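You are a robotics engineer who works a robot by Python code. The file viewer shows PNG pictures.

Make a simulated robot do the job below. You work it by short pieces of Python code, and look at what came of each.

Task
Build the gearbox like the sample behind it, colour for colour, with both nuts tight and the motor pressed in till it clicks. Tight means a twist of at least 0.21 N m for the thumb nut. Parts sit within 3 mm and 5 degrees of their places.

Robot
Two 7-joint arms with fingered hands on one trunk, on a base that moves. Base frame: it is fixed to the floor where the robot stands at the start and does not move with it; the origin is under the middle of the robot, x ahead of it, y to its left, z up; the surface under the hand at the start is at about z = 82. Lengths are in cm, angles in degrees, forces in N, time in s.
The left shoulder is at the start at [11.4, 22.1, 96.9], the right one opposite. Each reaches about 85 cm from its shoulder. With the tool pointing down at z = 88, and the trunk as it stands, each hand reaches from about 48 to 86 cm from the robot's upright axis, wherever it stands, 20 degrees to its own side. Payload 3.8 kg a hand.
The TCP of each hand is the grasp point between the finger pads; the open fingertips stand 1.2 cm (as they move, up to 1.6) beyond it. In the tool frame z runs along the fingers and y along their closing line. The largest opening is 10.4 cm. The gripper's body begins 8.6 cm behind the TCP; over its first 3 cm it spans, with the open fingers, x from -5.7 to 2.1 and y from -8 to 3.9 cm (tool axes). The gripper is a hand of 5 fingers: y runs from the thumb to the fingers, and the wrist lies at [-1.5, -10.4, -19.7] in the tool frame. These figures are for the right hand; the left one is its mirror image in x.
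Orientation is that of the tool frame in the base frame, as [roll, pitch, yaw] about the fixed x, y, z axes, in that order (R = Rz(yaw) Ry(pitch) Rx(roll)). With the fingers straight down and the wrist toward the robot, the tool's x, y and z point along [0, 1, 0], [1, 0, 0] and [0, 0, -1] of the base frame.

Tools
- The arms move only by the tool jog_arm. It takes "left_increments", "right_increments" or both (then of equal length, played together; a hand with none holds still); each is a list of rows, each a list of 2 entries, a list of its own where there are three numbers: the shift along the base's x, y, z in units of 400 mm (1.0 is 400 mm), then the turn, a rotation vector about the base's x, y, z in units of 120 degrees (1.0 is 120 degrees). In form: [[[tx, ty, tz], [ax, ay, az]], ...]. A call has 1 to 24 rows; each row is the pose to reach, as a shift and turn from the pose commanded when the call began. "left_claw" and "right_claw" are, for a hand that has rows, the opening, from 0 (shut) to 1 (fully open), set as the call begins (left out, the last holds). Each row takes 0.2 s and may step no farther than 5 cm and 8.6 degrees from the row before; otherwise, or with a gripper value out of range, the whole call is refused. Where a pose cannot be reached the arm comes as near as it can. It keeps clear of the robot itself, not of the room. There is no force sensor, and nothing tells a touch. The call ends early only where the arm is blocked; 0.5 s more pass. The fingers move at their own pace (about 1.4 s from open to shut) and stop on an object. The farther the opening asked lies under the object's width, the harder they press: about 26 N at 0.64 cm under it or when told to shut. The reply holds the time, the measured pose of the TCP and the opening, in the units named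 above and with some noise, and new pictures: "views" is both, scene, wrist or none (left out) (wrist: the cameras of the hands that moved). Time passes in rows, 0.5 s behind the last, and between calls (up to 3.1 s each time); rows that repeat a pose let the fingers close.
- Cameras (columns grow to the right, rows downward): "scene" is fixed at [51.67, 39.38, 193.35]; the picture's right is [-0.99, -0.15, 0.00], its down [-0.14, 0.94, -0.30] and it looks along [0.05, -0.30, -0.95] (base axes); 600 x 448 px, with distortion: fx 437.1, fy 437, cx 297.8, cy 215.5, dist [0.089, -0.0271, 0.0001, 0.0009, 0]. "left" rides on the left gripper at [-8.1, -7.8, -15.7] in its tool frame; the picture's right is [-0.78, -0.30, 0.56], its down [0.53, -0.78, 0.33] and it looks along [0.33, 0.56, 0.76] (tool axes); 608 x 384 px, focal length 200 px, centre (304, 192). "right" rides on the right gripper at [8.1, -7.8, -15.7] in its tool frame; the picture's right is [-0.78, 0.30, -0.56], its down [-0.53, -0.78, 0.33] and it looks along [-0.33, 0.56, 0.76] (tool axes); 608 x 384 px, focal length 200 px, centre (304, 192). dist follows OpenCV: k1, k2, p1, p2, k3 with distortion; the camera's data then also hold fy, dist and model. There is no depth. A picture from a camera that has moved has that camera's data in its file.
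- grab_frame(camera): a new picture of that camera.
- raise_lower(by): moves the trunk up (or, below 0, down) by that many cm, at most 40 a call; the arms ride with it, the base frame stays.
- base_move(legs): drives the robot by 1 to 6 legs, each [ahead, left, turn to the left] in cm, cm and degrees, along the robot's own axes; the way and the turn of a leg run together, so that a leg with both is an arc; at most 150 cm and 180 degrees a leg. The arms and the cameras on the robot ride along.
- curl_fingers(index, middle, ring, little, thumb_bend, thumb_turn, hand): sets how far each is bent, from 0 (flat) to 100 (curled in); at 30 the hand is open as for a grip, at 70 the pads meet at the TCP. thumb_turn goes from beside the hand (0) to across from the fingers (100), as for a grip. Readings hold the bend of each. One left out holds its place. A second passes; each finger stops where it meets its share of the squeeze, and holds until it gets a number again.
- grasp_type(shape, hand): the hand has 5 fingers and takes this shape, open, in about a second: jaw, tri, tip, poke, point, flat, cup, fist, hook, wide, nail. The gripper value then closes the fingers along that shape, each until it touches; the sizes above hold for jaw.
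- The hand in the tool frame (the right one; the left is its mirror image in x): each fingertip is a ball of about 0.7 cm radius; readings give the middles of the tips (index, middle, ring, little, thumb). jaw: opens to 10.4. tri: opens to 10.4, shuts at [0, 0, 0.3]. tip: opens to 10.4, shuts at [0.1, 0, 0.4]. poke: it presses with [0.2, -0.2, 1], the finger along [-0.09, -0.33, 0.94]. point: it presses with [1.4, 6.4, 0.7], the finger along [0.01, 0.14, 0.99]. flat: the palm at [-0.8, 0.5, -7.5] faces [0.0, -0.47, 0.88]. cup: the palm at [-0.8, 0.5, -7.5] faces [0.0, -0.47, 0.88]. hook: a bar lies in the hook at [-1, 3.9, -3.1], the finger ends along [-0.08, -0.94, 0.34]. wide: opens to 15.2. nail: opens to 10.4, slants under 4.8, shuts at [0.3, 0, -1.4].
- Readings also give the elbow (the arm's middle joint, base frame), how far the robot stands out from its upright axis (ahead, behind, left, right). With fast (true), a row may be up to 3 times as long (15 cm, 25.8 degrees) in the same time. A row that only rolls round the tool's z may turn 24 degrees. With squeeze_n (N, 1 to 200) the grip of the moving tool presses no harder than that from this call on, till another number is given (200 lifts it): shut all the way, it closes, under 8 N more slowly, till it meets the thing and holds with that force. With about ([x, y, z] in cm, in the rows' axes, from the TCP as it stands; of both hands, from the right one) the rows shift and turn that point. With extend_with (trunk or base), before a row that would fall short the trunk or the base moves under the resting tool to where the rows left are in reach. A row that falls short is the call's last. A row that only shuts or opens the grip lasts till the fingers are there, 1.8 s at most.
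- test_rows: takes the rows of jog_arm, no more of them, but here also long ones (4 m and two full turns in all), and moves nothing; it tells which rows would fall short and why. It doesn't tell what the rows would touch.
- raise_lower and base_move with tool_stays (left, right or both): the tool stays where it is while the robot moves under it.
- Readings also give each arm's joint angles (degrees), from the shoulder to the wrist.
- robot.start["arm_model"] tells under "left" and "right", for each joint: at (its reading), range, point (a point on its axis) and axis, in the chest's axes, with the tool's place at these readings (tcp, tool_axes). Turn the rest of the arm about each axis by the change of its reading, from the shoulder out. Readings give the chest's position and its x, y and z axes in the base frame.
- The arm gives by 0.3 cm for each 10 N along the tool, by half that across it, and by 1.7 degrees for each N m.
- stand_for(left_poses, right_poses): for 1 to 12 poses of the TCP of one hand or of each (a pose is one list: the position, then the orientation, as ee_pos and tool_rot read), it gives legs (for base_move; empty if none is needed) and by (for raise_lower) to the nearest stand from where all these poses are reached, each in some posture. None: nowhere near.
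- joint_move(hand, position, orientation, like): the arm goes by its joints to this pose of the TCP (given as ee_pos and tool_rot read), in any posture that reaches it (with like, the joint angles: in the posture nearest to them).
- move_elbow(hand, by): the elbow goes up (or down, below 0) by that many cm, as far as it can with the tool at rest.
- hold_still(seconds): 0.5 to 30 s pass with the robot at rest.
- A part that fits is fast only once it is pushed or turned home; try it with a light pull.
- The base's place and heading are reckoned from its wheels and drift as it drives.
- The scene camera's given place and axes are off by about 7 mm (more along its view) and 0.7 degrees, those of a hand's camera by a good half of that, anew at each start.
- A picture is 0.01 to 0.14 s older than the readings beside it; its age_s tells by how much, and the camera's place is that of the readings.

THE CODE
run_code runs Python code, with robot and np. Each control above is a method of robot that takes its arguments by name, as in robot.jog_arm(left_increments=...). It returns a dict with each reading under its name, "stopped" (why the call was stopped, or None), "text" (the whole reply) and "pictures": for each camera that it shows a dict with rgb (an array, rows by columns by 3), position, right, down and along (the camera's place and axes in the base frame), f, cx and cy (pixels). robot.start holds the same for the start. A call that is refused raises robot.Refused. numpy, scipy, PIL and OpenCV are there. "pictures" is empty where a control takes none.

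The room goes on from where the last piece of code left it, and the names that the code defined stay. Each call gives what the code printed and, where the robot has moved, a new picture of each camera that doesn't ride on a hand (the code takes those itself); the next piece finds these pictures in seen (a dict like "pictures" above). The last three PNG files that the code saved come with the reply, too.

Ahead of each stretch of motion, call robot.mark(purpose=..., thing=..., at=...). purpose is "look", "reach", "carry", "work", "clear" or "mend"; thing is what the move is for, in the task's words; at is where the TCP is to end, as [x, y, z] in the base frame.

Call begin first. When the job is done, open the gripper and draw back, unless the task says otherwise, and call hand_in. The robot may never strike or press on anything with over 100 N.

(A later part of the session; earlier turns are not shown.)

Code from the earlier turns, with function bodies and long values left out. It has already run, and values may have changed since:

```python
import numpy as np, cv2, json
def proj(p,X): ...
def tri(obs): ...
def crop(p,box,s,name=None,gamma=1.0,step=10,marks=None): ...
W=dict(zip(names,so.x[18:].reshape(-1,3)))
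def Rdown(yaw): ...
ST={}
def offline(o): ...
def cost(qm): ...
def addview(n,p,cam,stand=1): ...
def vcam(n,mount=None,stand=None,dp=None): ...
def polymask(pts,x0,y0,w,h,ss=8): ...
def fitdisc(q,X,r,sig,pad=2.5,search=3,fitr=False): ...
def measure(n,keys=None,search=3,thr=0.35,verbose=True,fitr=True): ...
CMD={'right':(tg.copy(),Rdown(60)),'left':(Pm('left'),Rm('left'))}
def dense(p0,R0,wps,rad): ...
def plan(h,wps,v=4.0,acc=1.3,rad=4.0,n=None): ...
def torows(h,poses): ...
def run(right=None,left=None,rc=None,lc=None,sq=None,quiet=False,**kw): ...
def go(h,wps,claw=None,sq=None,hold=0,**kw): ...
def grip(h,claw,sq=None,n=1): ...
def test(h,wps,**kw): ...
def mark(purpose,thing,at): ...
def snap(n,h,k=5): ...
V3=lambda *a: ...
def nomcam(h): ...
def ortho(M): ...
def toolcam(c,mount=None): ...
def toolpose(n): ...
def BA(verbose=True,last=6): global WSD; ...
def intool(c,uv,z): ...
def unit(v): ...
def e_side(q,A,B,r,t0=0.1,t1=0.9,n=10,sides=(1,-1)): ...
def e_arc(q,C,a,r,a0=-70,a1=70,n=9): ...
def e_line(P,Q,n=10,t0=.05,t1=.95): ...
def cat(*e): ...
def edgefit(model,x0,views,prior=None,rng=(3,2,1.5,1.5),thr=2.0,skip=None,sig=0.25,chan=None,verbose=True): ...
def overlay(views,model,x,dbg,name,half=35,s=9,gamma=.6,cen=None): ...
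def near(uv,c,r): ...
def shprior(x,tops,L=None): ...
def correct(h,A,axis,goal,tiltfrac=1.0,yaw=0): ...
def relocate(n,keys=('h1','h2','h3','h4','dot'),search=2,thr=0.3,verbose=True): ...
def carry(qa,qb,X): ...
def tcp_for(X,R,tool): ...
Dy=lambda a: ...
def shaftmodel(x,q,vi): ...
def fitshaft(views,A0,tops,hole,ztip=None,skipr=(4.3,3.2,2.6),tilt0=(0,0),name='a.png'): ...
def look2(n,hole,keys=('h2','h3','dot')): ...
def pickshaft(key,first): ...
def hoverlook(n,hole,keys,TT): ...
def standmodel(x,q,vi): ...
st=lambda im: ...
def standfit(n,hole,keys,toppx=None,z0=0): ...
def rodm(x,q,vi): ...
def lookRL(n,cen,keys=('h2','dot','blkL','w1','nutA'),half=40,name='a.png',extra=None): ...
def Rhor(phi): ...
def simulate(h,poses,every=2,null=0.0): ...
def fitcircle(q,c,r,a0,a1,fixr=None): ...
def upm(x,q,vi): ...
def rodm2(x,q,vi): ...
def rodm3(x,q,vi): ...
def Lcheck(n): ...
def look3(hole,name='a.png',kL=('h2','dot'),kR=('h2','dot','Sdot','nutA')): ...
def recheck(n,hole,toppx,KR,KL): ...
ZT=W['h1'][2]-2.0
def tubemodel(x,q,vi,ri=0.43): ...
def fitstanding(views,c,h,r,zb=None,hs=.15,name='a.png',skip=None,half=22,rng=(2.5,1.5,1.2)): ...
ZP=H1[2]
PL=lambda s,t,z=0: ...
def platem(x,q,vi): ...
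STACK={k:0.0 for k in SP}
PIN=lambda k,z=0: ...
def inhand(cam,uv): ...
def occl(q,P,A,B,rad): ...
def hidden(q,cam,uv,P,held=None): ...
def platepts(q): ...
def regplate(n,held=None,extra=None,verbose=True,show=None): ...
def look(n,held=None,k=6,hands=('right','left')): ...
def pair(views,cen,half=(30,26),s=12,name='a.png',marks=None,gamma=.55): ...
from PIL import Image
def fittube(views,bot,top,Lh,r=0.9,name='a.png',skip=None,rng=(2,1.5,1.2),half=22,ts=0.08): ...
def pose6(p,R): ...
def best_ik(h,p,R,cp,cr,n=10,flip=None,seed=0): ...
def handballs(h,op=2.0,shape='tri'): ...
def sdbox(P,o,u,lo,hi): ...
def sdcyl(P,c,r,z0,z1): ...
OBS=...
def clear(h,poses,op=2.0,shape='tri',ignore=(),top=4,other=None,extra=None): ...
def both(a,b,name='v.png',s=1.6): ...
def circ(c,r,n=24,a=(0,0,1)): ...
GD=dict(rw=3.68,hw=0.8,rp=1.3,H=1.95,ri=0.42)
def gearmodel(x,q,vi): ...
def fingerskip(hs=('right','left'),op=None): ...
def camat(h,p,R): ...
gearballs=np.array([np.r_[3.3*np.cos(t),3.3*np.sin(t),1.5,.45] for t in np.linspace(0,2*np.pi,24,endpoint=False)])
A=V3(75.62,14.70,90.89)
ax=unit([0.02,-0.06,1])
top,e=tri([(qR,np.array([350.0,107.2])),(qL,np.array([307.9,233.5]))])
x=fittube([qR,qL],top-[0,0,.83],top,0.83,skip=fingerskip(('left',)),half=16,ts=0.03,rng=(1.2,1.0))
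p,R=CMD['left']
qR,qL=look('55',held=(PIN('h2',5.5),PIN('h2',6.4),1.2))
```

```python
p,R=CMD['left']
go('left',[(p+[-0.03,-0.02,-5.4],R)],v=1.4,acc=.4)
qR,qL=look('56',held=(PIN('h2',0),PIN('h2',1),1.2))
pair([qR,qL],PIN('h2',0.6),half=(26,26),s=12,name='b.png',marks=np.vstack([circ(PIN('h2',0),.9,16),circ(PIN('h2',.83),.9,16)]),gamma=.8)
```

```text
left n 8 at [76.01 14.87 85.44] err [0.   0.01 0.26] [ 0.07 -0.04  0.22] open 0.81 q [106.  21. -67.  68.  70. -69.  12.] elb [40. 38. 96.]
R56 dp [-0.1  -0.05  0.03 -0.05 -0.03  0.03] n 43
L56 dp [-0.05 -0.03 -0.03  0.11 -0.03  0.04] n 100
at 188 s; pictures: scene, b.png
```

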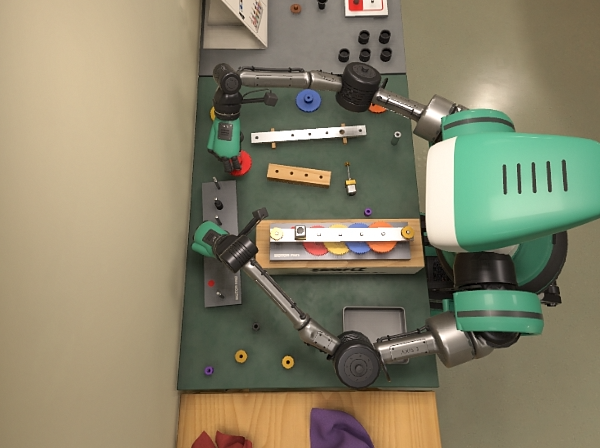

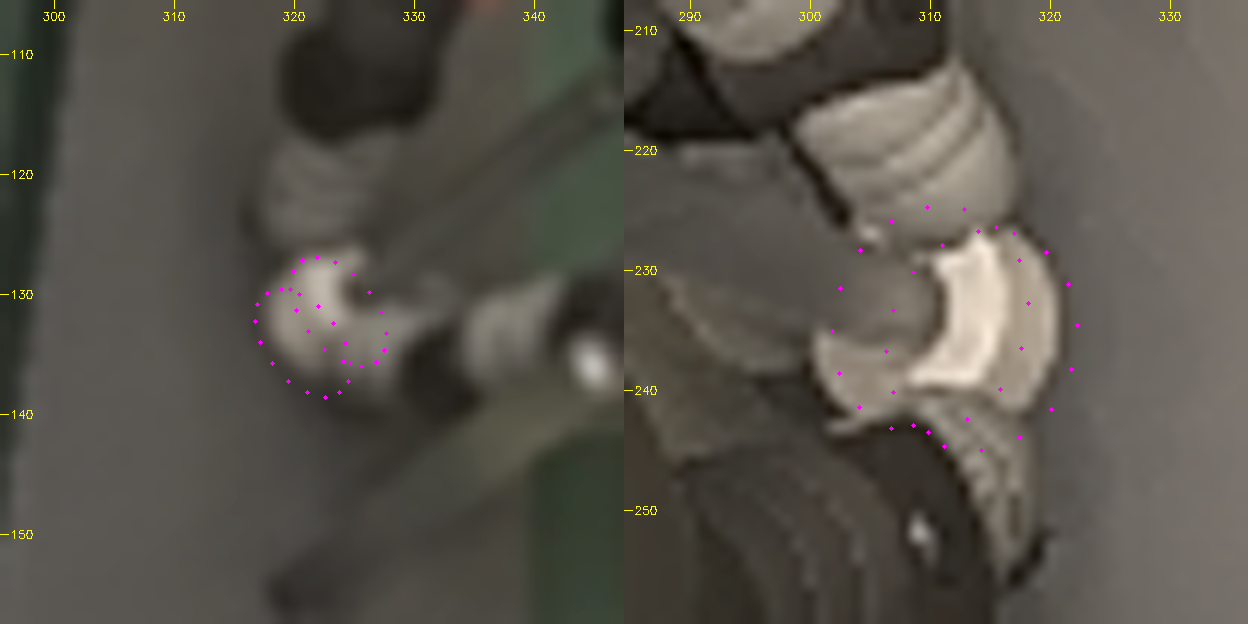

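```python
x=fitstanding([vcam('L45'),vcam('L49')],W['purL'],1.75,0.9,name='a.png',half=16)
R45=Rdown(45)
for p_,yw in ((V3(72,37,87),-70),(V3(70,36,88),-60),(V3(68,35,91),-55),(V3(73,38,86),-80)):
    q=camat('left',p_,Rdown(yw)); X=np.array([PIN(k,6.05) for k in ('h1','h2','h3','h4')]+[PIN('h1',1)]); print(yw,q['position'],proj(q,X).round().tolist(),inhand('L',proj(q,X)))
    clear('left',[(p_,Rdown(yw))],1.8,ignore=('table','purL','w1'))
clear('right',[(PIN('h1',1.9),R45)],2.5,ignore=('table','h1','red'))
```

```text
fit [71.99, 45.562, 81.916, -0.0, 0.0, 1.799, 0.906] sd [0.019, 0.016, 0.02, 0.002, 0.002, 0.027, 0.009] n [47, 48] med 0.24 px
-70 [ 61.8  41.2 102.6] [[272.0, 90.0], [267.0, 70.0], [264.0, 54.0], [260.0, 40.0], [296.0, 116.0]] [False False False False False]
  clear left wall 2.6 @0 [4.7, 2.8, -8.5]; sL 3.3 @0 [-1.0, 3.8, -4.0]; nutA 5.6 @0 [-0.0, -1.6, 0.3]; blkL 7.9 @0 [-0.7, 1.6, 0.4]
-60 [ 59.23  38.36 103.6 ] [[283.0, 95.0], [282.0, 71.0], [281.0, 50.0], [281.0, 33.0], [305.0, 120.0]] [False False False False False]
  clear left sL 2.7 @0 [-1.0, 3.8, -4.0]; wall 4.5 @0 [4.7, 2.8, -8.5]; nutA 5.2 @0 [-0.0, -1.6, 0.3]; blkL 6.3 @0 [-0.0, -1.6, 0.3]
-55 [ 57.06  36.41 106.6 ] [[293.0, 115.0], [293.0, 90.0], [294.0, 68.0], [295.0, 49.0], [312.0, 135.0]] [False False False False False]
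  clear left sL 4.2 @0 [-0.8, 2.9, -2.4]; wall 6.5 @0 [4.7, 2.8, -8.5]; blkL 6.5 @0 [-0.0, -1.6, 0.3]; nutA 7.5 @0 [-0.0, -1.6, 0.3]
-80 [ 63.68  43.9  101.6 ] [[254.0, 90.0], [247.0, 75.0], [241.0, 63.0], [236.0, 52.0], [279.0, 115.0]] [False False False False False]
  clear left wall 1.2 @0 [1.5, -10.4, -19.7]; sL 4.3 @0 [-1.0, 3.8, -4.0]; nutA 5.9 @0 [-0.0, -1.6, 0.3]; blkL 8.5 @0 [-0.7, 1.6, 0.4]
  clear right sbar 1.5 @0 [8.5, -8.5, -16.7]; h2 2.1 @0 [-3.9, -0.5, -6.5]; wall 3.2 @0 [-4.7, 2.8, -8.5]; block 4.3 @0 [0.0, -4.2, -5.8]
at 188 s; pictures: a.png
```

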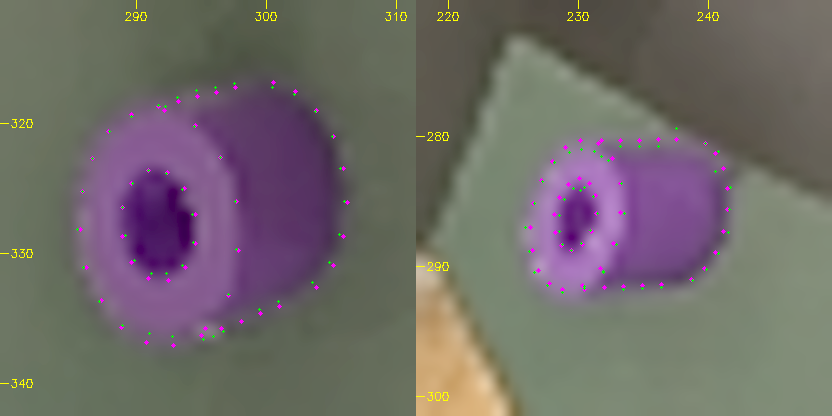

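```python
W['purL']=V3(71.96,45.55,ZT+1.78)
OFF={'left':V3(-0.1,0.05,0.15),'right':V3(-0.05,0.08,0.05)}
p,R=CMD['left']
RL35=Rdown(-35); R38=Rdown(38)
tl=V3(71.96,45.55,ZT+1.45)-OFF['left']
hr=PIN('h1',6.05+0.9+1.9)-OFF['right']
CMD_save=dict(CMD)
pl=plan('left',[(p+[0,0,8.3],R),(V3(73,36,94),Rdown(-32)),(tl+[0,0,6],RL35),(tl,RL35)],v=3.6,acc=1.0,rad=3.5)
pr=plan('right',[(V3(74,-3,95.5),Rdown(80)),(V3(74.3,14,95.5),Rdown(45)),(hr+[0,0,1.2],R38),(hr,R38)],v=3.2,acc=.8,rad=3)
pr=[CMD['right']]*3+pr
print(len(pl),len(pr))
clear('left',pl,3.3,ignore=('table','w1','purL'),other=pr,top=5); clear('right',pr,2.3,ignore=('table','red'),extra=gearballs,top=5)
simulate('right',pr,every=6,null=.05)
```

```text
17 18
  clear left wall 0.9 @14 [4.7, 2.8, -8.5]; h2 1.0 @0 [-0.0, -2.3, 0.3]; sbar 1.2 @0 [-8.5, -8.5, -16.7]; h1 1.7 @0 [-0.0, -3.9, -4.6]; sL 1.8 @7 [-0.0, -2.3, 0.3]
  clear right h2 1.2 @17 [-2.9, -1.6, 1.5]; h1 2.2 @17 [0.0, -1.8, 0.3]; sR 2.7 @5 [-2.3, 2.3, 1.5]; wall 3.5 @17 [-4.7, 2.8, -8.5]; h3 3.6 @13 [-3.2, -0.9, 1.5]
0 [75.  -6.  89.5] q [111.  30. -62.  49. 104. -93. -59.] err 0.0 m 22 elb [ 47. -26.  99.] wr [ 77. -16. 109.] cam [ 67. -14. 105.]
6 [74.18 -3.16 94.46] q [116.  30. -63.  55. 103. -90. -44.] err 0.0 m 25 elb [ 47. -26. 101.] wr [ 74. -14. 114.] cam [ 65. -10. 110.]
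12 [74.27 12.03 95.49] q [121.  16. -73.  60.  86. -75.   3.] err 0.0 m 39 elb [ 48. -19. 103.] wr [ 69.   3. 115.] cam [ 63.  11. 111.]
17 [74.54 19.33 92.71] q [122.   4. -78.  51.  79. -71.  18.] err 0.0 m 27 elb [ 47. -13. 103.] wr [ 67.  12. 112.] cam [ 63.  21. 108.]
at 188 s; pictures: none, as the robot has not moved
```

```python
RL12=Rdown(-12)
mark('clear','white spacer',p+[0,0,8])
run(left=[(p+[0,0,-0.08],R)],lc=0.31)
STACK['h2']=0.85; OBS.pop('w1',None); OBS.pop('red',None)
pl=plan('left',[(p+[0,0,8.5],R),(V3(73,33,94),Rdown(-18)),(tl+[0,0,6],RL12),(tl,RL12)],v=3.6,acc=1.0,rad=3.5)
clear('left',pl,3.3,ignore=('table','purL'),other=pr,top=5)
mark('reach','purple spacer (left hand); red gear to its shaft (right hand)',tl)
run(left=pl,right=pr)
qL=snap('L57','left',4)
pair([qL],W['purL'],half=(36,36),s=9,name='b.png',marks=circ(W['purL'],.9,16),gamma=.8)
print(toolpose('L57')[0])
```

```text
left n 1 at [75.95 15.   85.09] err [-0.06  0.14 -0.01] [0.02 0.09 0.12] open 3.83 q [106.  21. -67.  68.  70. -69.  12.] elb [40. 38. 95.]
  clear left h2 1.0 @0 [-0.0, -2.3, 0.3]; sbar 1.2 @0 [-8.5, -8.5, -16.7]; h1 1.7 @0 [-0.0, -3.9, -4.6]; wall 1.9 @14 [4.7, 2.8, -8.5]; sL 1.9 @7 [-0.0, -2.3, 0.3]
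right n 18 at [74.51 19.21 92.61] err [-0.03 -0.12 -0.1 ] [-0.12  0.16  0.3 ] open 1.49 q [121.   4. -77.  51.  78. -72.  18.] elb [ 47. -13. 103.]
left n 18 at [71.87 45.41 83.25] err [-0.19 -0.09  0.04] [-0.1   0.02 -0.2 ] open 3.22 q [101.  51. -62.  69.  80. -69.  -6.] elb [30. 50. 95.]
[72.06 45.53 83.2 ]
at 194 s; pictures: scene, b.png
```

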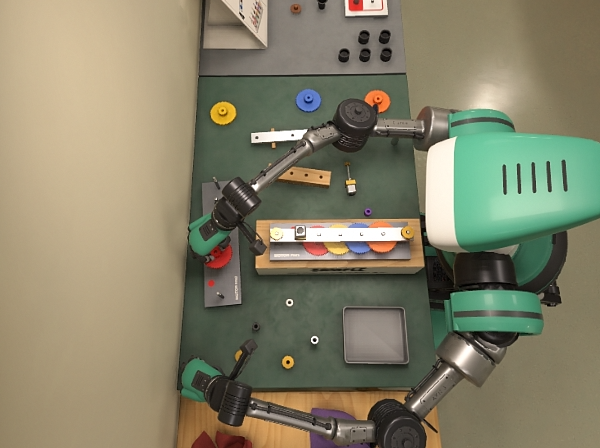

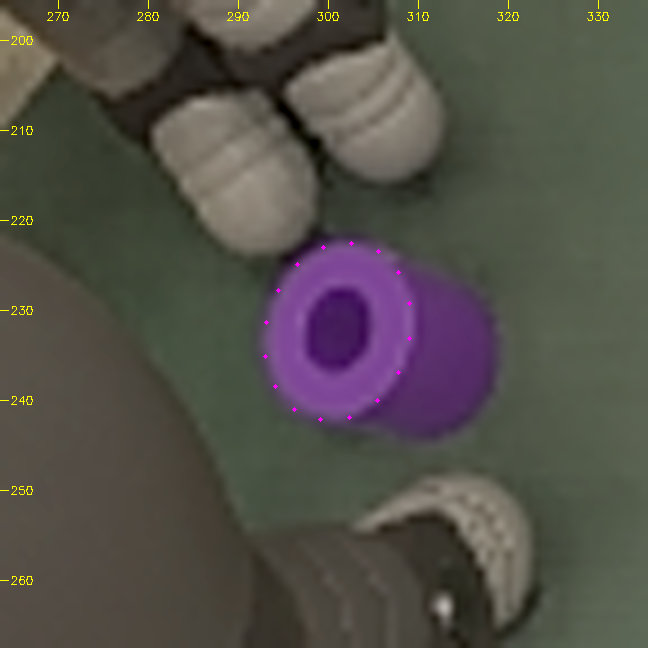

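```python
run(left=[CMD['left']],lc=0,sq=6)
print(ST['left_fingertips'],ST['left_opening'])
OBS.pop('purL',None)
RL60=Rdown(-60); waitL=V3(70,36.5,88)
p,R=CMD['left']
pl=plan('left',[(p+[0,0,4.5],R),(waitL,RL60)],v=3,acc=.7,rad=3)
clear('left',pl,1.8,ignore=('table',),other=[CMD['right']])
mark('carry','purple spacer',waitL)
run(left=pl)
qR,qL=look('58',held=(PIN('h1',6.9),PIN('h1',8.9),3.9))
both(qR,qL)
```

```text
left n 1 at [71.88 45.38 83.26] err [-0.18 -0.12  0.05] [-0.1   0.02 -0.2 ] open 0.96 q [101.  51. -62.  69.  80. -69.  -6.] elb [30. 50. 95.]
[[-0.86, 1.19, 0.31], [0.9, 1.16, 0.45], [2.51, -0.61, -5.98], [3.48, -0.81, -6.6], [0.02, -1.37, 0.32]] 0.96
  clear left wall 1.9 @0 [4.7, 2.8, -8.5]; sL 3.2 @14 [-1.0, 3.8, -4.0]; nutA 4.4 @0 [-0.0, -2.2, -1.5]; blkL 6.5 @14 [-0.0, -1.6, 0.3]
left n 15 at [70.09 36.62 87.97] err [ 0.09  0.12 -0.03] [-0.09 -0.05  0.1 ] open 0.83 q [107.  38. -57.  55.  99. -89. -51.] elb [35. 45. 97.]
R58 dp [ 0.01 -0.01  0.05 -0.12  0.01  0.03] n 113
L58 dp [-0.02 -0.06  0.    0.15  0.01  0.1 ] n 98
at 199 s; pictures: scene, v.png
```

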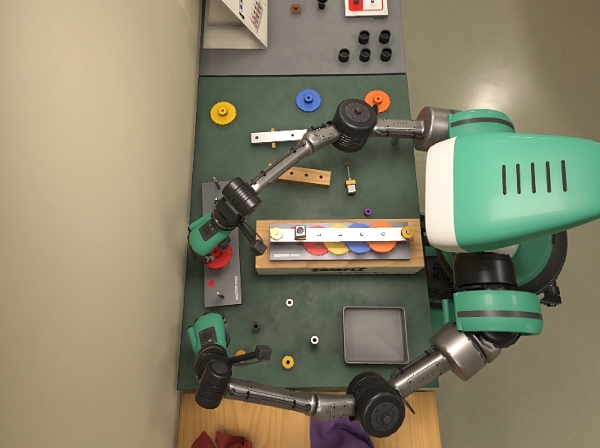

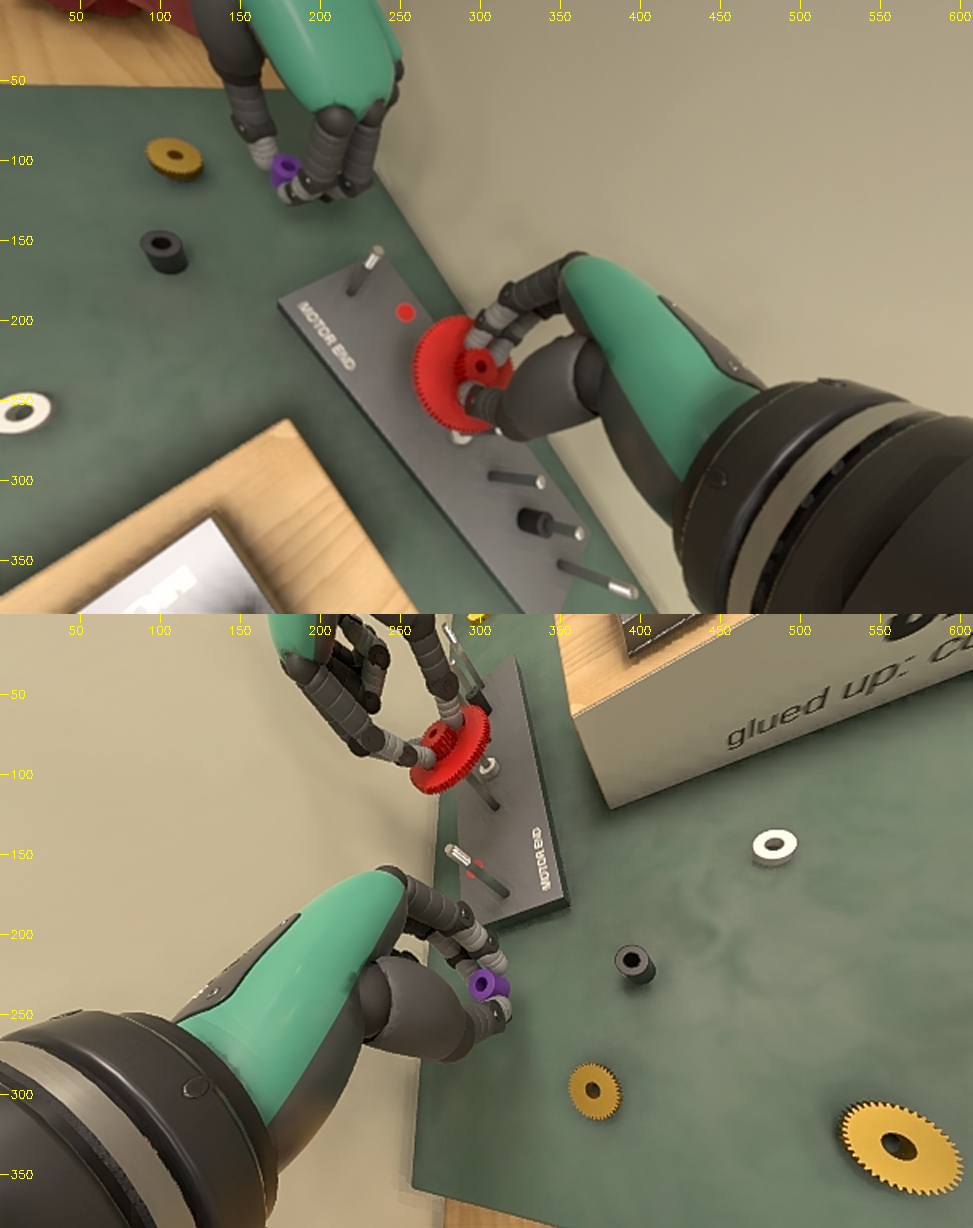

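```python
pair([qR,qL],PIN('h1',7.8),half=(40,40),s=8,name='b.png',gamma=.7)
top,e=tri([(qR,np.array([300.3,228.6])),(qL,np.array([272.5,75.0]))]); print(top,e,top-PIN('h1',6.05))
x,sd,dbg=edgefit(gearmodel,np.r_[top-[0,0,1.8],0,0,3.72,.6,1.25,1.8],[qR,qL],prior=lambda x:np.r_[x[3:5]/.1,(x[5]-3.72)/.1,(x[6]-.6)/.2,(x[7]-1.25)/.1,(x[8]-1.85)/.2],thr=1,skip=fingerskip(('right',)))
overlay([qR,qL],gearmodel,x,dbg,'a.png',half=40,s=8)
```

```text
[74.49 19.26 92.41] [array([-1.1,  1. ]), array([-1.2,  0.2])] [ 0.   -0.14  2.45]
fit [74.498, 19.306, 90.606, 0.013, -0.003, 3.639, 0.742, 1.256, 1.968] sd [0.016, 0.015, 0.037, 0.008, 0.008, 0.016, 0.065, 0.02, 0.033] n [40, 51] med 0.20 px
at 199 s; pictures: b.png, a.png
```

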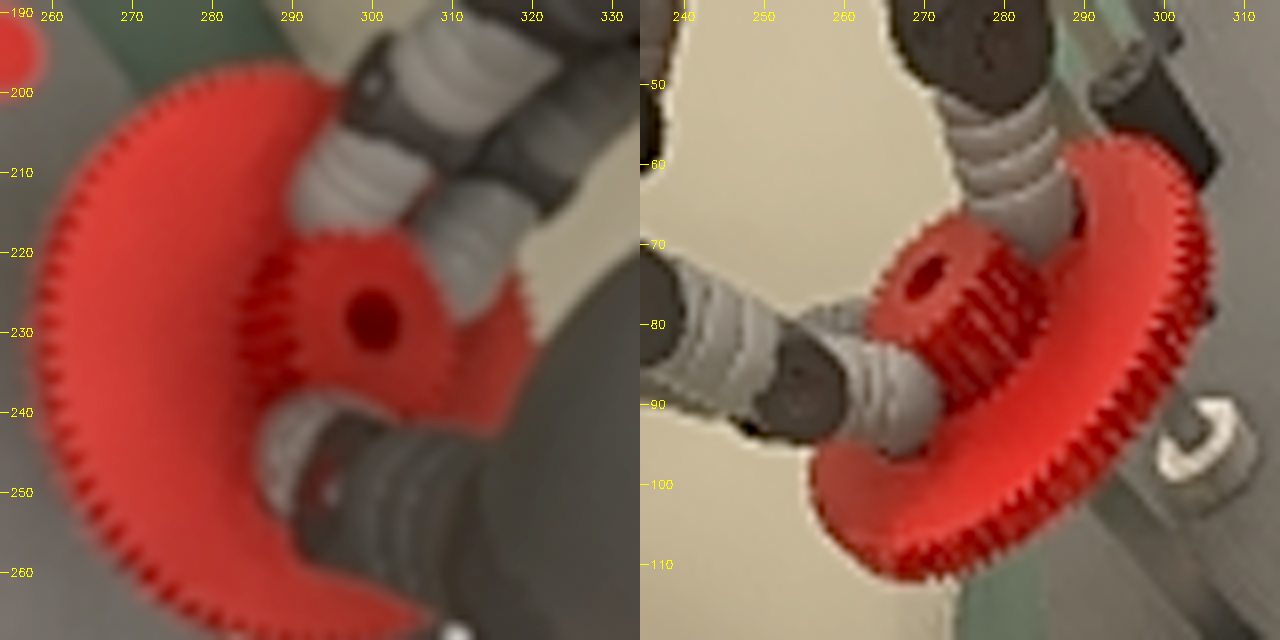

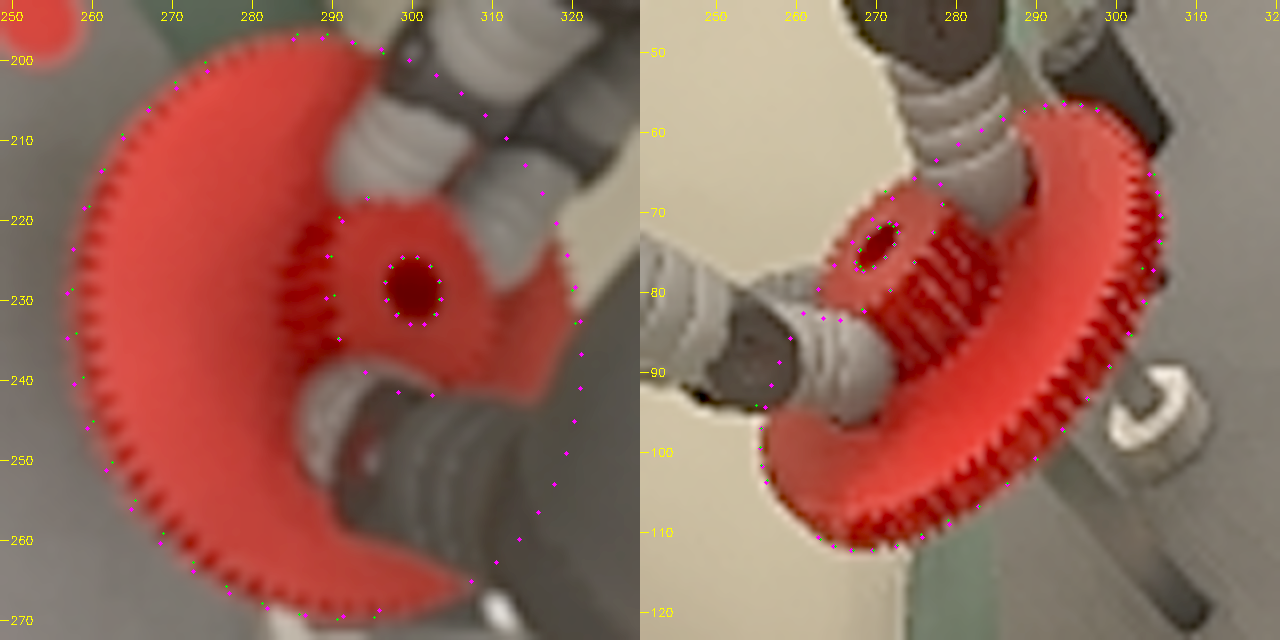

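```python
GD.update(rw=3.64,hw=0.72,rp=1.26,H=1.95,ri=0.39)
def fitgear(views,A,h='right',name='a.png',rng=(2.5,1.5,1.2),skip=None):
    sk=fingerskip((h,))
    x,sd,dbg=edgefit(gearmodel,np.r_[A,0,0],views,prior=lambda x:x[3:5]/.1,thr=1,skip=sk if skip is None else (lambda *a:sk(*a)|skip(*a)),rng=rng)
    overlay(views,gearmodel,x,dbg,name,half=40,s=7); return x
p,R=correct('right',x[:3],unit([x[3],x[4],1]),PIN('h1',6.05+0.2),tiltfrac=0.7); print(p-CMD['right'][0])
mark('carry','red gear',PIN('h1',1.9))
go('right',[(p,R)],v=1,acc=.4)
qR,qL=look('59',held=(PIN('h1',6.3),PIN('h1',8.2),3.9))
x=fitgear([qR,qL],PIN('h1',6.25)); print(x[:3]-PIN('h1',6.05))
```

```text
[-0.03  0.1  -0.45]
right n 3 at [74.46 19.41 92.24] err [-0.05 -0.02 -0.02] [ 0.03  0.17 -0.2 ] open 1.42 q [122.   4. -80.  52.  79. -70.  19.] elb [ 47. -13. 103.]
R59 dp [-0.   -0.04 -0.07 -0.09 -0.04  0.17] n 115
L59 dp [-0.03 -0.07  0.01  0.12  0.06  0.09] n 94
fit [74.62, 19.434, 90.26, -0.021, -0.001] sd [0.015, 0.014, 0.013, 0.006, 0.005] n [40, 49] med 0.22 px
[0.13 0.03 0.3 ]
at 200 s; pictures: scene, a.png
```

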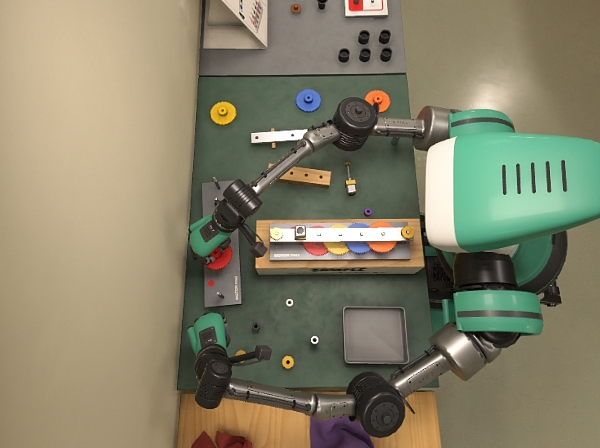

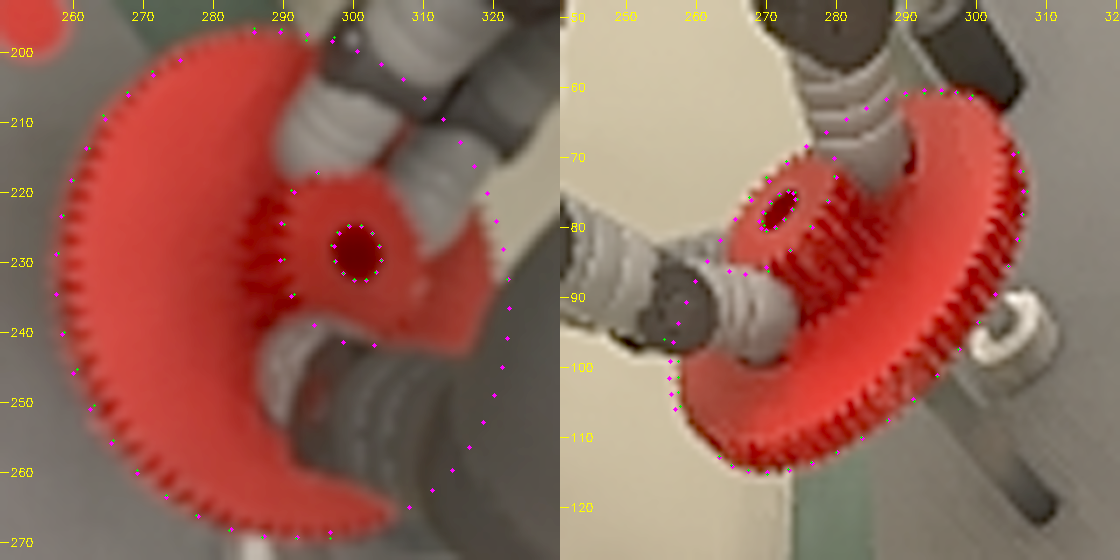

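```python
def blob(q,uv,r=5,dark=True,ch=None):
    uv=np.array(uv,float)
    for it in range(3):
        x0,y0=np.round(uv).astype(int); Y,X=np.mgrid[y0-r-1:y0+r+2,x0-r-1:x0+r+2]; im=q['flt'][Y,X]; g=im.mean(2) if ch is None else im[...,ch]
        m=np.hypot(X-uv[0],Y-uv[1])<=r
        if not dark: g=-g
        lo,hi=np.percentile(g[m],5),np.percentile(g[m],75); w=np.clip(((lo+hi)/2-g)/(hi-lo)*2+.5,0,1)*m
        uv=np.array([(w*X).sum(),(w*Y).sum()])/w.sum()
    return uv
for n,gl in (('58',(270.5,74)),('59',(272,77.7))):
    a,b=vcam('R'+n),vcam('L'+n); ua=blob(a,(300.3,228.6),6,ch=0); ub=blob(b,gl,4,ch=0); X,e=tri([(a,ua),(b,ub)]); print(n,ua,ub,X-PIN('h1',6.05),e)
    xx,sd,dbg=edgefit(gearmodel,np.r_[X-[0,0,1.95],0,0,3.64,.72,1.25,1.95],[a,b],prior=lambda x:np.r_[x[3:5]/.1,(x[5]-3.64)/.1,(x[6]-.7)/.1,(x[7]-1.25)/.1,(x[8]-1.95)/.1],thr=1,skip=fingerskip(('right',)))
    tp,tR=toolpose('R'+n); print('   bottom',xx[:3]-PIN('h1',6.05),'in tool',tR.T@(xx[:3]-tp),'top in tool',tR.T@(X-tp),'tool',tp)
```

```text
58 [300.28 229.04] [270.21  74.  ] [ 0.   -0.12  2.64] [array([-0.1,  0.1]), array([-0.1,  0. ])]
fit [74.549, 19.27, 90.707, -0.014, 0.029, 3.646, 0.642, 1.235, 1.886] sd [0.015, 0.013, 0.03, 0.007, 0.008, 0.013, 0.058, 0.026, 0.028] n [42, 50] med 0.20 px
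   bottom [ 0.06 -0.14  0.75] in tool [-0.08  0.02  2.05] top in tool [-0.03 -0.03  0.15] tool [74.49 19.32 92.75]
59 [300.49 228.98] [272.    77.41] [0.05 0.01 2.25] [array([-0.1,  0.1]), array([-0.1,  0. ])]
fit [74.636, 19.437, 90.325, -0.04, 0.004, 3.661, 0.628, 1.179, 1.891] sd [0.015, 0.011, 0.028, 0.007, 0.006, 0.012, 0.055, 0.022, 0.026] n [42, 50] med 0.17 px
   bottom [0.15 0.03 0.37] in tool [-0.08  0.07  2.03] top in tool [-0.05 -0.02  0.15] tool [74.52 19.46 92.36]
at 200 s; pictures: none, as the robot has not moved
```

```python
p,R=CMD['right']
go('right',[(p+[-0.09,-0.02,-0.12],R),(p+[-0.09,-0.02,-0.85],R)],v=0.35,acc=.3,rad=0.1)
qR,qL=look('60',held=(PIN('h1',5.5),PIN('h1',7.4),3.9))
x=fitgear([qR,qL],PIN('h1',5.5)); print(x[:3]-PIN('h1',6.05),blob(qR,(300.3,228.6),6,ch=0))
```

```text
right n 4 at [74.43 19.51 91.92] err [0.01 0.1  0.51] [ 0.29 -0.   -0.2 ] open 1.36 q [122.   5. -80.  54.  79. -70.  20.] elb [ 47. -13. 103.]
R60 dp [-0.    0.08 -0.03 -0.17 -0.03  0.14] n 114
L60 dp [-0.07  0.01 -0.01  0.05  0.02  0.11] n 86
fit [74.611, 19.389, 89.495, 0.004, 0.042] sd [0.019, 0.016, 0.017, 0.007, 0.006] n [34, 38] med 0.37 px
[ 0.12 -0.02 -0.46] [300.11 228.83]
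at 201 s; pictures: scene, a.png
```

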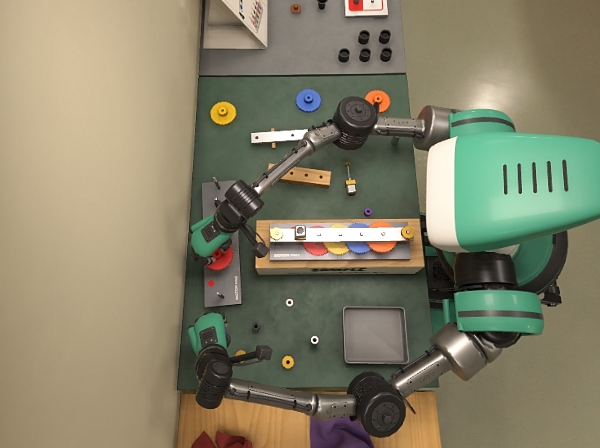

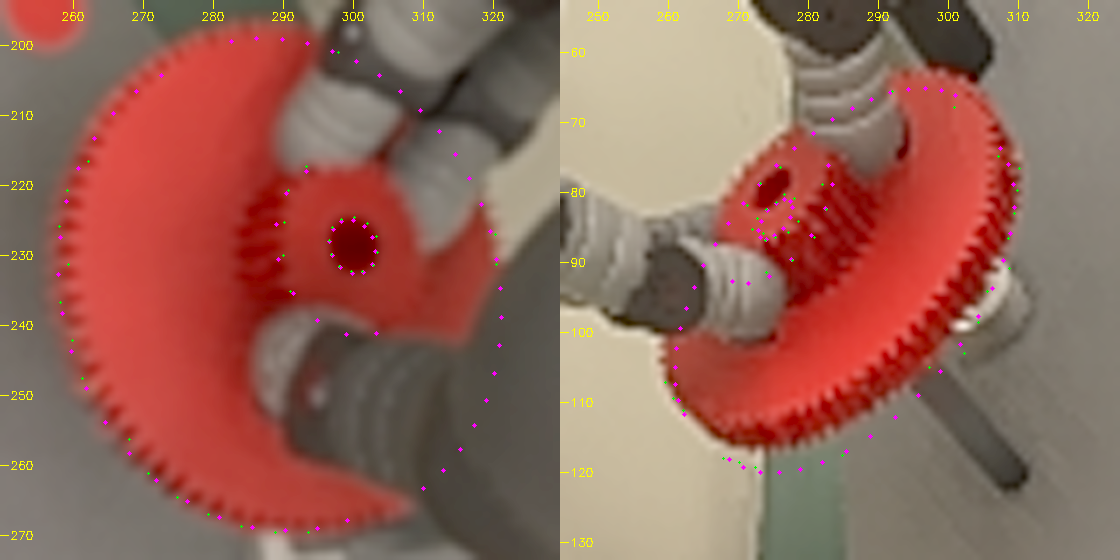

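```python
a,b=qR,qL; ua=blob(a,(300.3,228.6),6,ch=0); ub=blob(b,(275,79.5),4,ch=0); X,e=tri([(a,ua),(b,ub)]); print(ua,ub,X-PIN('h1',6.05),e)
xx,sd,dbg=edgefit(gearmodel,np.r_[X-[0,0,1.9],0,0,3.64,.65,1.25,1.9],[a,b],prior=lambda x:np.r_[x[3:5]/.1,(x[5]-3.64)/.1,(x[6]-.7)/.1,(x[7]-1.25)/.1,(x[8]-1.95)/.1],thr=1,skip=fingerskip(('right',)))
overlay([a,b],gearmodel,xx,dbg,'a.png',half=40,s=8)
tp,tR=toolpose('R60'); print('   bottom',xx[:3]-PIN('h1',6.05),'in tool',tR.T@(xx[:3]-tp),'top in tool',tR.T@(X-tp),'tool',tp)
# shaft h1 as seen in earlier clear views
def shaftmodel(x,q,vi):
    A=V3(x[0],x[1],ZP); B=V3(x[2],x[3],ZP+6.05); return e_side(q,A,B,.39,0.1,.92,12)
for k in ('h1','h2','h3','h4'):
    vs=[vcam(n) for n in ('R45','L45','R48','L48','L53')]
    x_,sd,dbg=edgefit(shaftmodel,np.r_[PIN(k,0)[:2],PIN(k,0)[:2]],vs,thr=1,rng=(1.5,1,1),verbose=False); print(k,x_[:2]-PIN(k,0)[:2],x_[2:]-PIN(k,0)[:2],sd)
```

```text
[300.11 228.83] [274.9   79.34] [-0.26  0.1   2.02] [array([-0.2,  0.2]), array([-0.2,  0. ])]
fit [74.315, 19.535, 90.044, -0.037, 0.001, 3.644, 0.694, 1.224, 1.938] sd [0.014, 0.011, 0.027, 0.006, 0.006, 0.012, 0.049, 0.023, 0.027] n [40, 51] med 0.22 px
   bottom [-0.17  0.13  0.09] in tool [0.02 0.01 2.02] top in tool [ 0.03 -0.06  0.09] tool [74.3  19.51 92.07]
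h1 [0.01 0.  ] [-0.   -0.02] [0.01 0.01 0.01 0.01]
h2 [-0.    0.01] [0.03 0.04] [0.01 0.01 0.01 0.01]
h3 [-0. -0.] [0.04 0.01] [0.01 0.01 0.02 0.01]
h4 [-0.01 -0.02] [-0.08 -0.02] [0.03 0.02 0.04 0.01]
at 201 s; pictures: a.png
```

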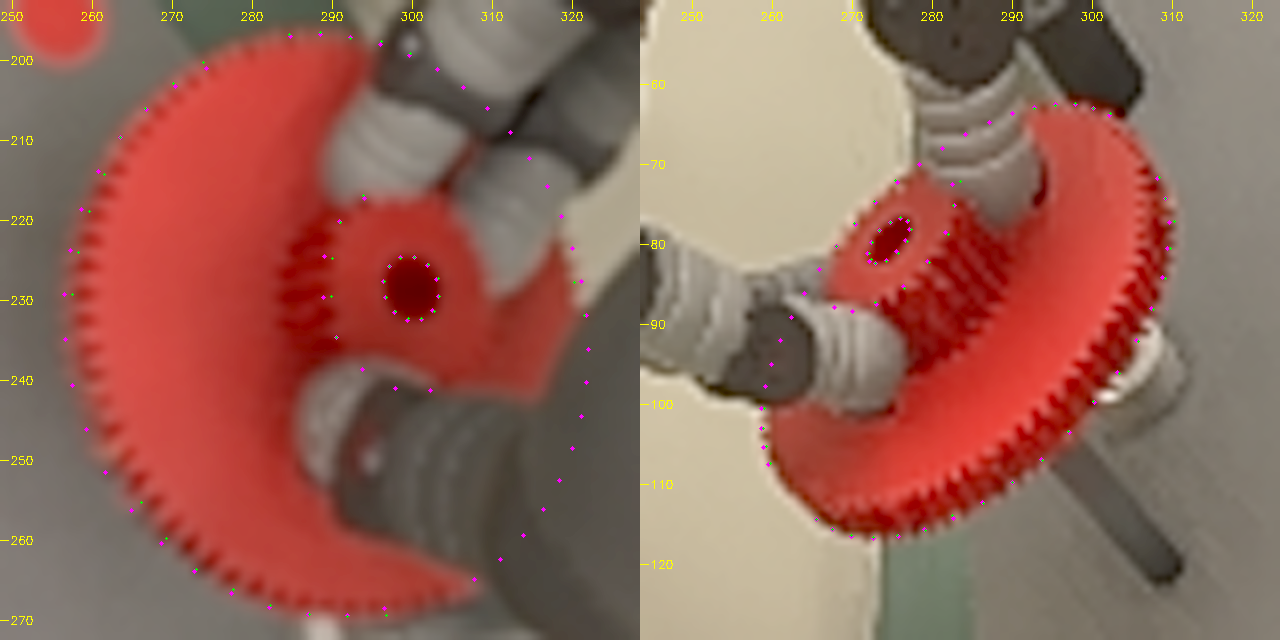

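```python
p,R=CMD['right']
rows=[(p+[0,0,0.3],R),(p+[0.04,-0.03,0.4],R),(p+[0.09,-0.07,0.38],R),(p+[0.13,-0.1,0.35],R)]
run(right=rows)
def gearpose(n,k,z,hb='L',show=True,ch=None):
    a,b=look(n,held=(PIN(k,z),PIN(k,z+1.9),3.9))
    tp,tR=toolpose('R'+n); X=tp+tR@GTOP
    ua=blob(a,proj(a,X),6,ch=ch); ub=blob(b,proj(b,X),4,ch=ch); X,e=tri([(a,ua),(b,ub)])
    xx,sd,dbg=edgefit(gearmodel,np.r_[X-[0,0,1.92],0,0,3.64,.68,1.23,1.92],[a,b],prior=lambda x:np.r_[x[3:5]/.1,(x[5]-3.65)/.03,(x[6]-.68)/.05,(x[7]-1.23)/.05,(x[8]-1.92)/.04],thr=1,skip=fingerskip(('right',)))
    if show: overlay([a,b],gearmodel,xx,dbg,'a.png',half=40,s=7)
    print('top',X-PIN(k,6.05),np.round(e,1).tolist(),'bottom',xx[:3]-PIN(k,6.05),'| in tool top',tR.T@(X-tp),'bottom',tR.T@(xx[:3]-tp),'tool-CMD',tp-CMD['right'][0])
    return xx
GTOP=V3(0,-0.04,0.13)
x=gearpose('61','h1',6.0,ch=0)
```

```text
right n 4 at [74.47 19.46 91.98] err [-0.08  0.15  0.22] [ 0.15  0.02 -0.1 ] open 1.44 q [122.   5. -79.  53.  79. -70.  20.] elb [ 47. -13. 103.]
R61 dp [ 0.12 -0.03  0.08 -0.06  0.02  0.06] n 114
L61 dp [-0.05 -0.1   0.04  0.1  -0.    0.05] n 91
fit [74.617, 19.387, 90.059, -0.024, 0.01, 3.654, 0.653, 1.197, 1.914] sd [0.015, 0.011, 0.021, 0.007, 0.005, 0.01, 0.041, 0.024, 0.019] n [42, 50] med 0.15 px
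top [ 0.06 -0.04  2.  ] [[-0.1, 0.1], [-0.1, 0.0]] bottom [ 0.13 -0.02  0.1 ] | in tool top [ 0.01 -0.02  0.11] bottom [-0.    0.03  2.02] tool-CMD [0.02 0.06 0.31]
at 203 s; pictures: scene, a.png
```

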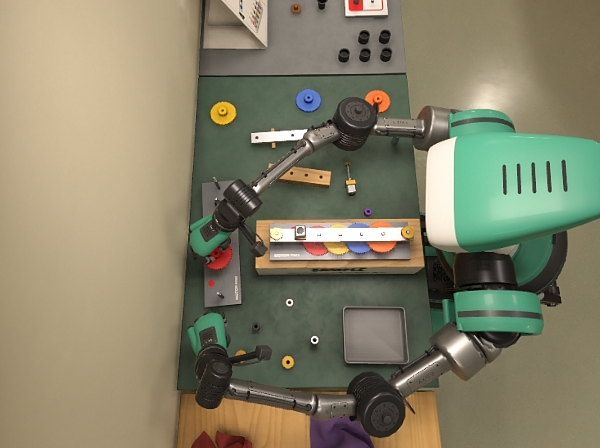

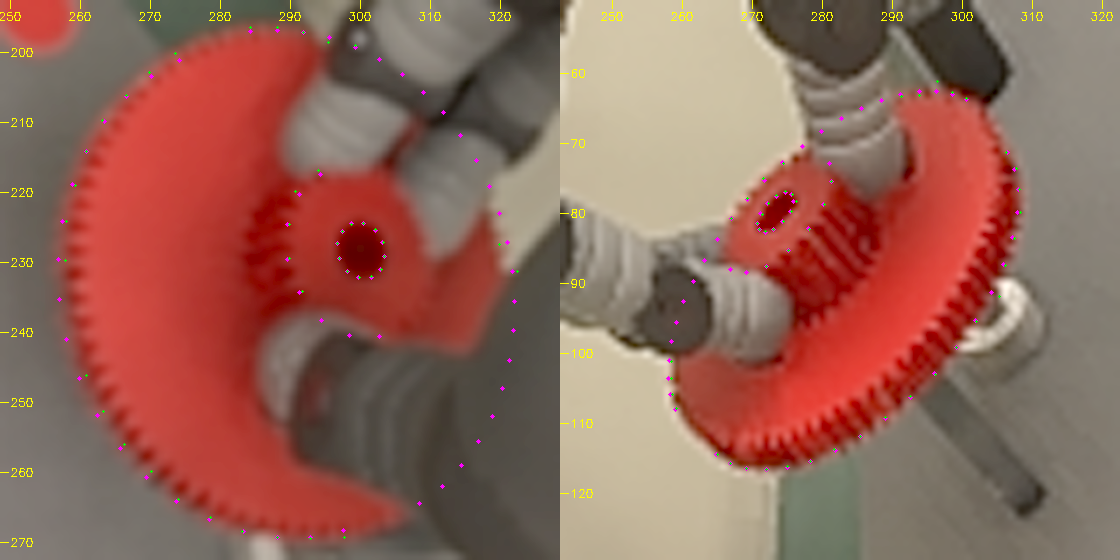

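```python
def wiggle(h,c,R,r0=0.04,r1=0.14,n=18,step=50,dz=0.0,a0=0):
    rows=[]
    for i in range(n):
        r=r0+(r1-r0)*i/max(1,n-1); a=np.radians(a0+step*i)
        rows.append((c+[r*np.cos(a),r*np.sin(a),dz*i/max(1,n-1)],R))
    return rows
p,R=CMD['right']; c=p+[-0.11,0.01,0]
mark('work','red gear',PIN('h1',7.5))
run(right=[(p+[-0.05,-0.01,0],R)]+wiggle('right',c,R,0.05,0.12,12,-55,-0.05,-60)+[(c+[0,0,-0.08],R)])
x=gearpose('62','h1',5.9,ch=0)
```

```text
right n 14 at [74.38 19.43 91.99] err [-0.06  0.11  0.31] [ 0.15  0.02 -0.1 ] open 1.45 q [122.   5. -79.  53.  79. -70.  20.] elb [ 47. -13. 103.]
R62 dp [ 0.21  0.02 -0.07 -0.13  0.02  0.06] n 113
L62 dp [-0.05 -0.09  0.07  0.12  0.02  0.03] n 88
fit [74.448, 19.505, 90.044, -0.019, 0.012, 3.651, 0.683, 1.206, 1.928] sd [0.014, 0.011, 0.021, 0.006, 0.005, 0.01, 0.036, 0.022, 0.02] n [43, 50] med 0.17 px
top [-0.08  0.08  1.99] [[-0.1, 0.1], [-0.1, 0.0]] bottom [-0.04  0.1   0.09] | in tool top [ 0.01 -0.01  0.12] bottom [0.01 0.03 2.03] tool-CMD [-0.02  0.16  0.39]
at 205 s; pictures: scene, a.png
```

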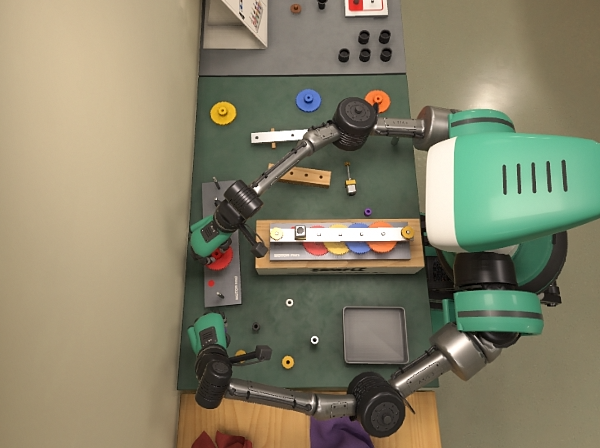

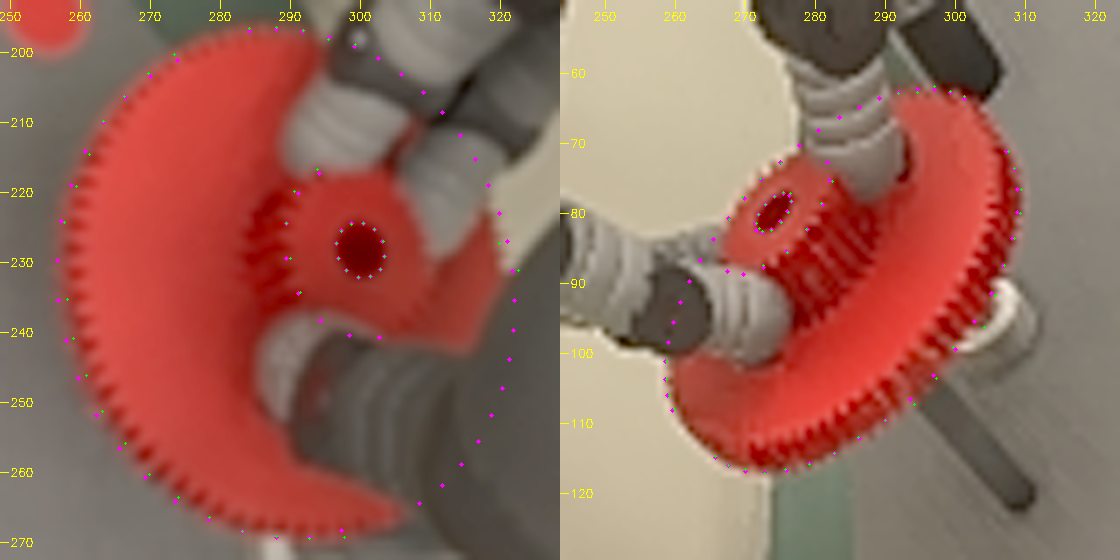

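```python
def lean(q,k,z0=0.5,z1=3.0):
    d=PIN(k,2)-q['position']; n_=unit(V3(-d[1],d[0],0))
    def m(x,q,vi): return e_side(q,PIN(k,0)+n_*x[0],PIN(k,6.05)+n_*x[1],x[2],z0/6.05,z1/6.05,14)
    x_,sd,dbg=edgefit(m,np.r_[0,0,.39],[q],thr=1,rng=(1.5,1,1),verbose=False); return n_,x_,sd
for n in ('L58','L59','L60','L61','L62'):
    print(n,*lean(vcam(n),'h1',0.4,3.2 if n<'L60' else 2.9))
ims=[crop(vcam(n),(285,95,325,130),8,None,.7,marks=proj(vcam(n),np.array([PIN('h1',z) for z in (0,1,2,3,4,5,6)]))) for n in ('L58','L60','L61','L62')]
Image.fromarray(np.hstack(ims)).save('a.png')
regplate('R62',held=(PIN('h1',6),PIN('h1',8),3.9),show='b.png'); regplate('L62',held=(PIN('h1',6),PIN('h1',8),3.9),show='c.png')
```

```text
L58 [0.79 0.61 0.  ] [ 0.   -0.01  0.39] [0.02 0.04 0.01]
L59 [0.79 0.61 0.  ] [0.01 0.01 0.39] [0.02 0.04 0.01]
L60 [0.79 0.62 0.  ] [-0.01 -0.07  0.39] [0.02 0.04 0.01]
L61 [0.79 0.62 0.  ] [-0.04  0.11  0.39] [0.02 0.04 0.01]
L62 [0.79 0.62 0.  ] [-0.01  0.01  0.39] [0.02 0.04 0.01]
R62 dp [ 0.21  0.02 -0.07 -0.13  0.02  0.06] n 113
L62 dp [-0.05 -0.09  0.07  0.12  0.02  0.03] n 88
at 205 s; pictures: a.png, b.png, c.png
```

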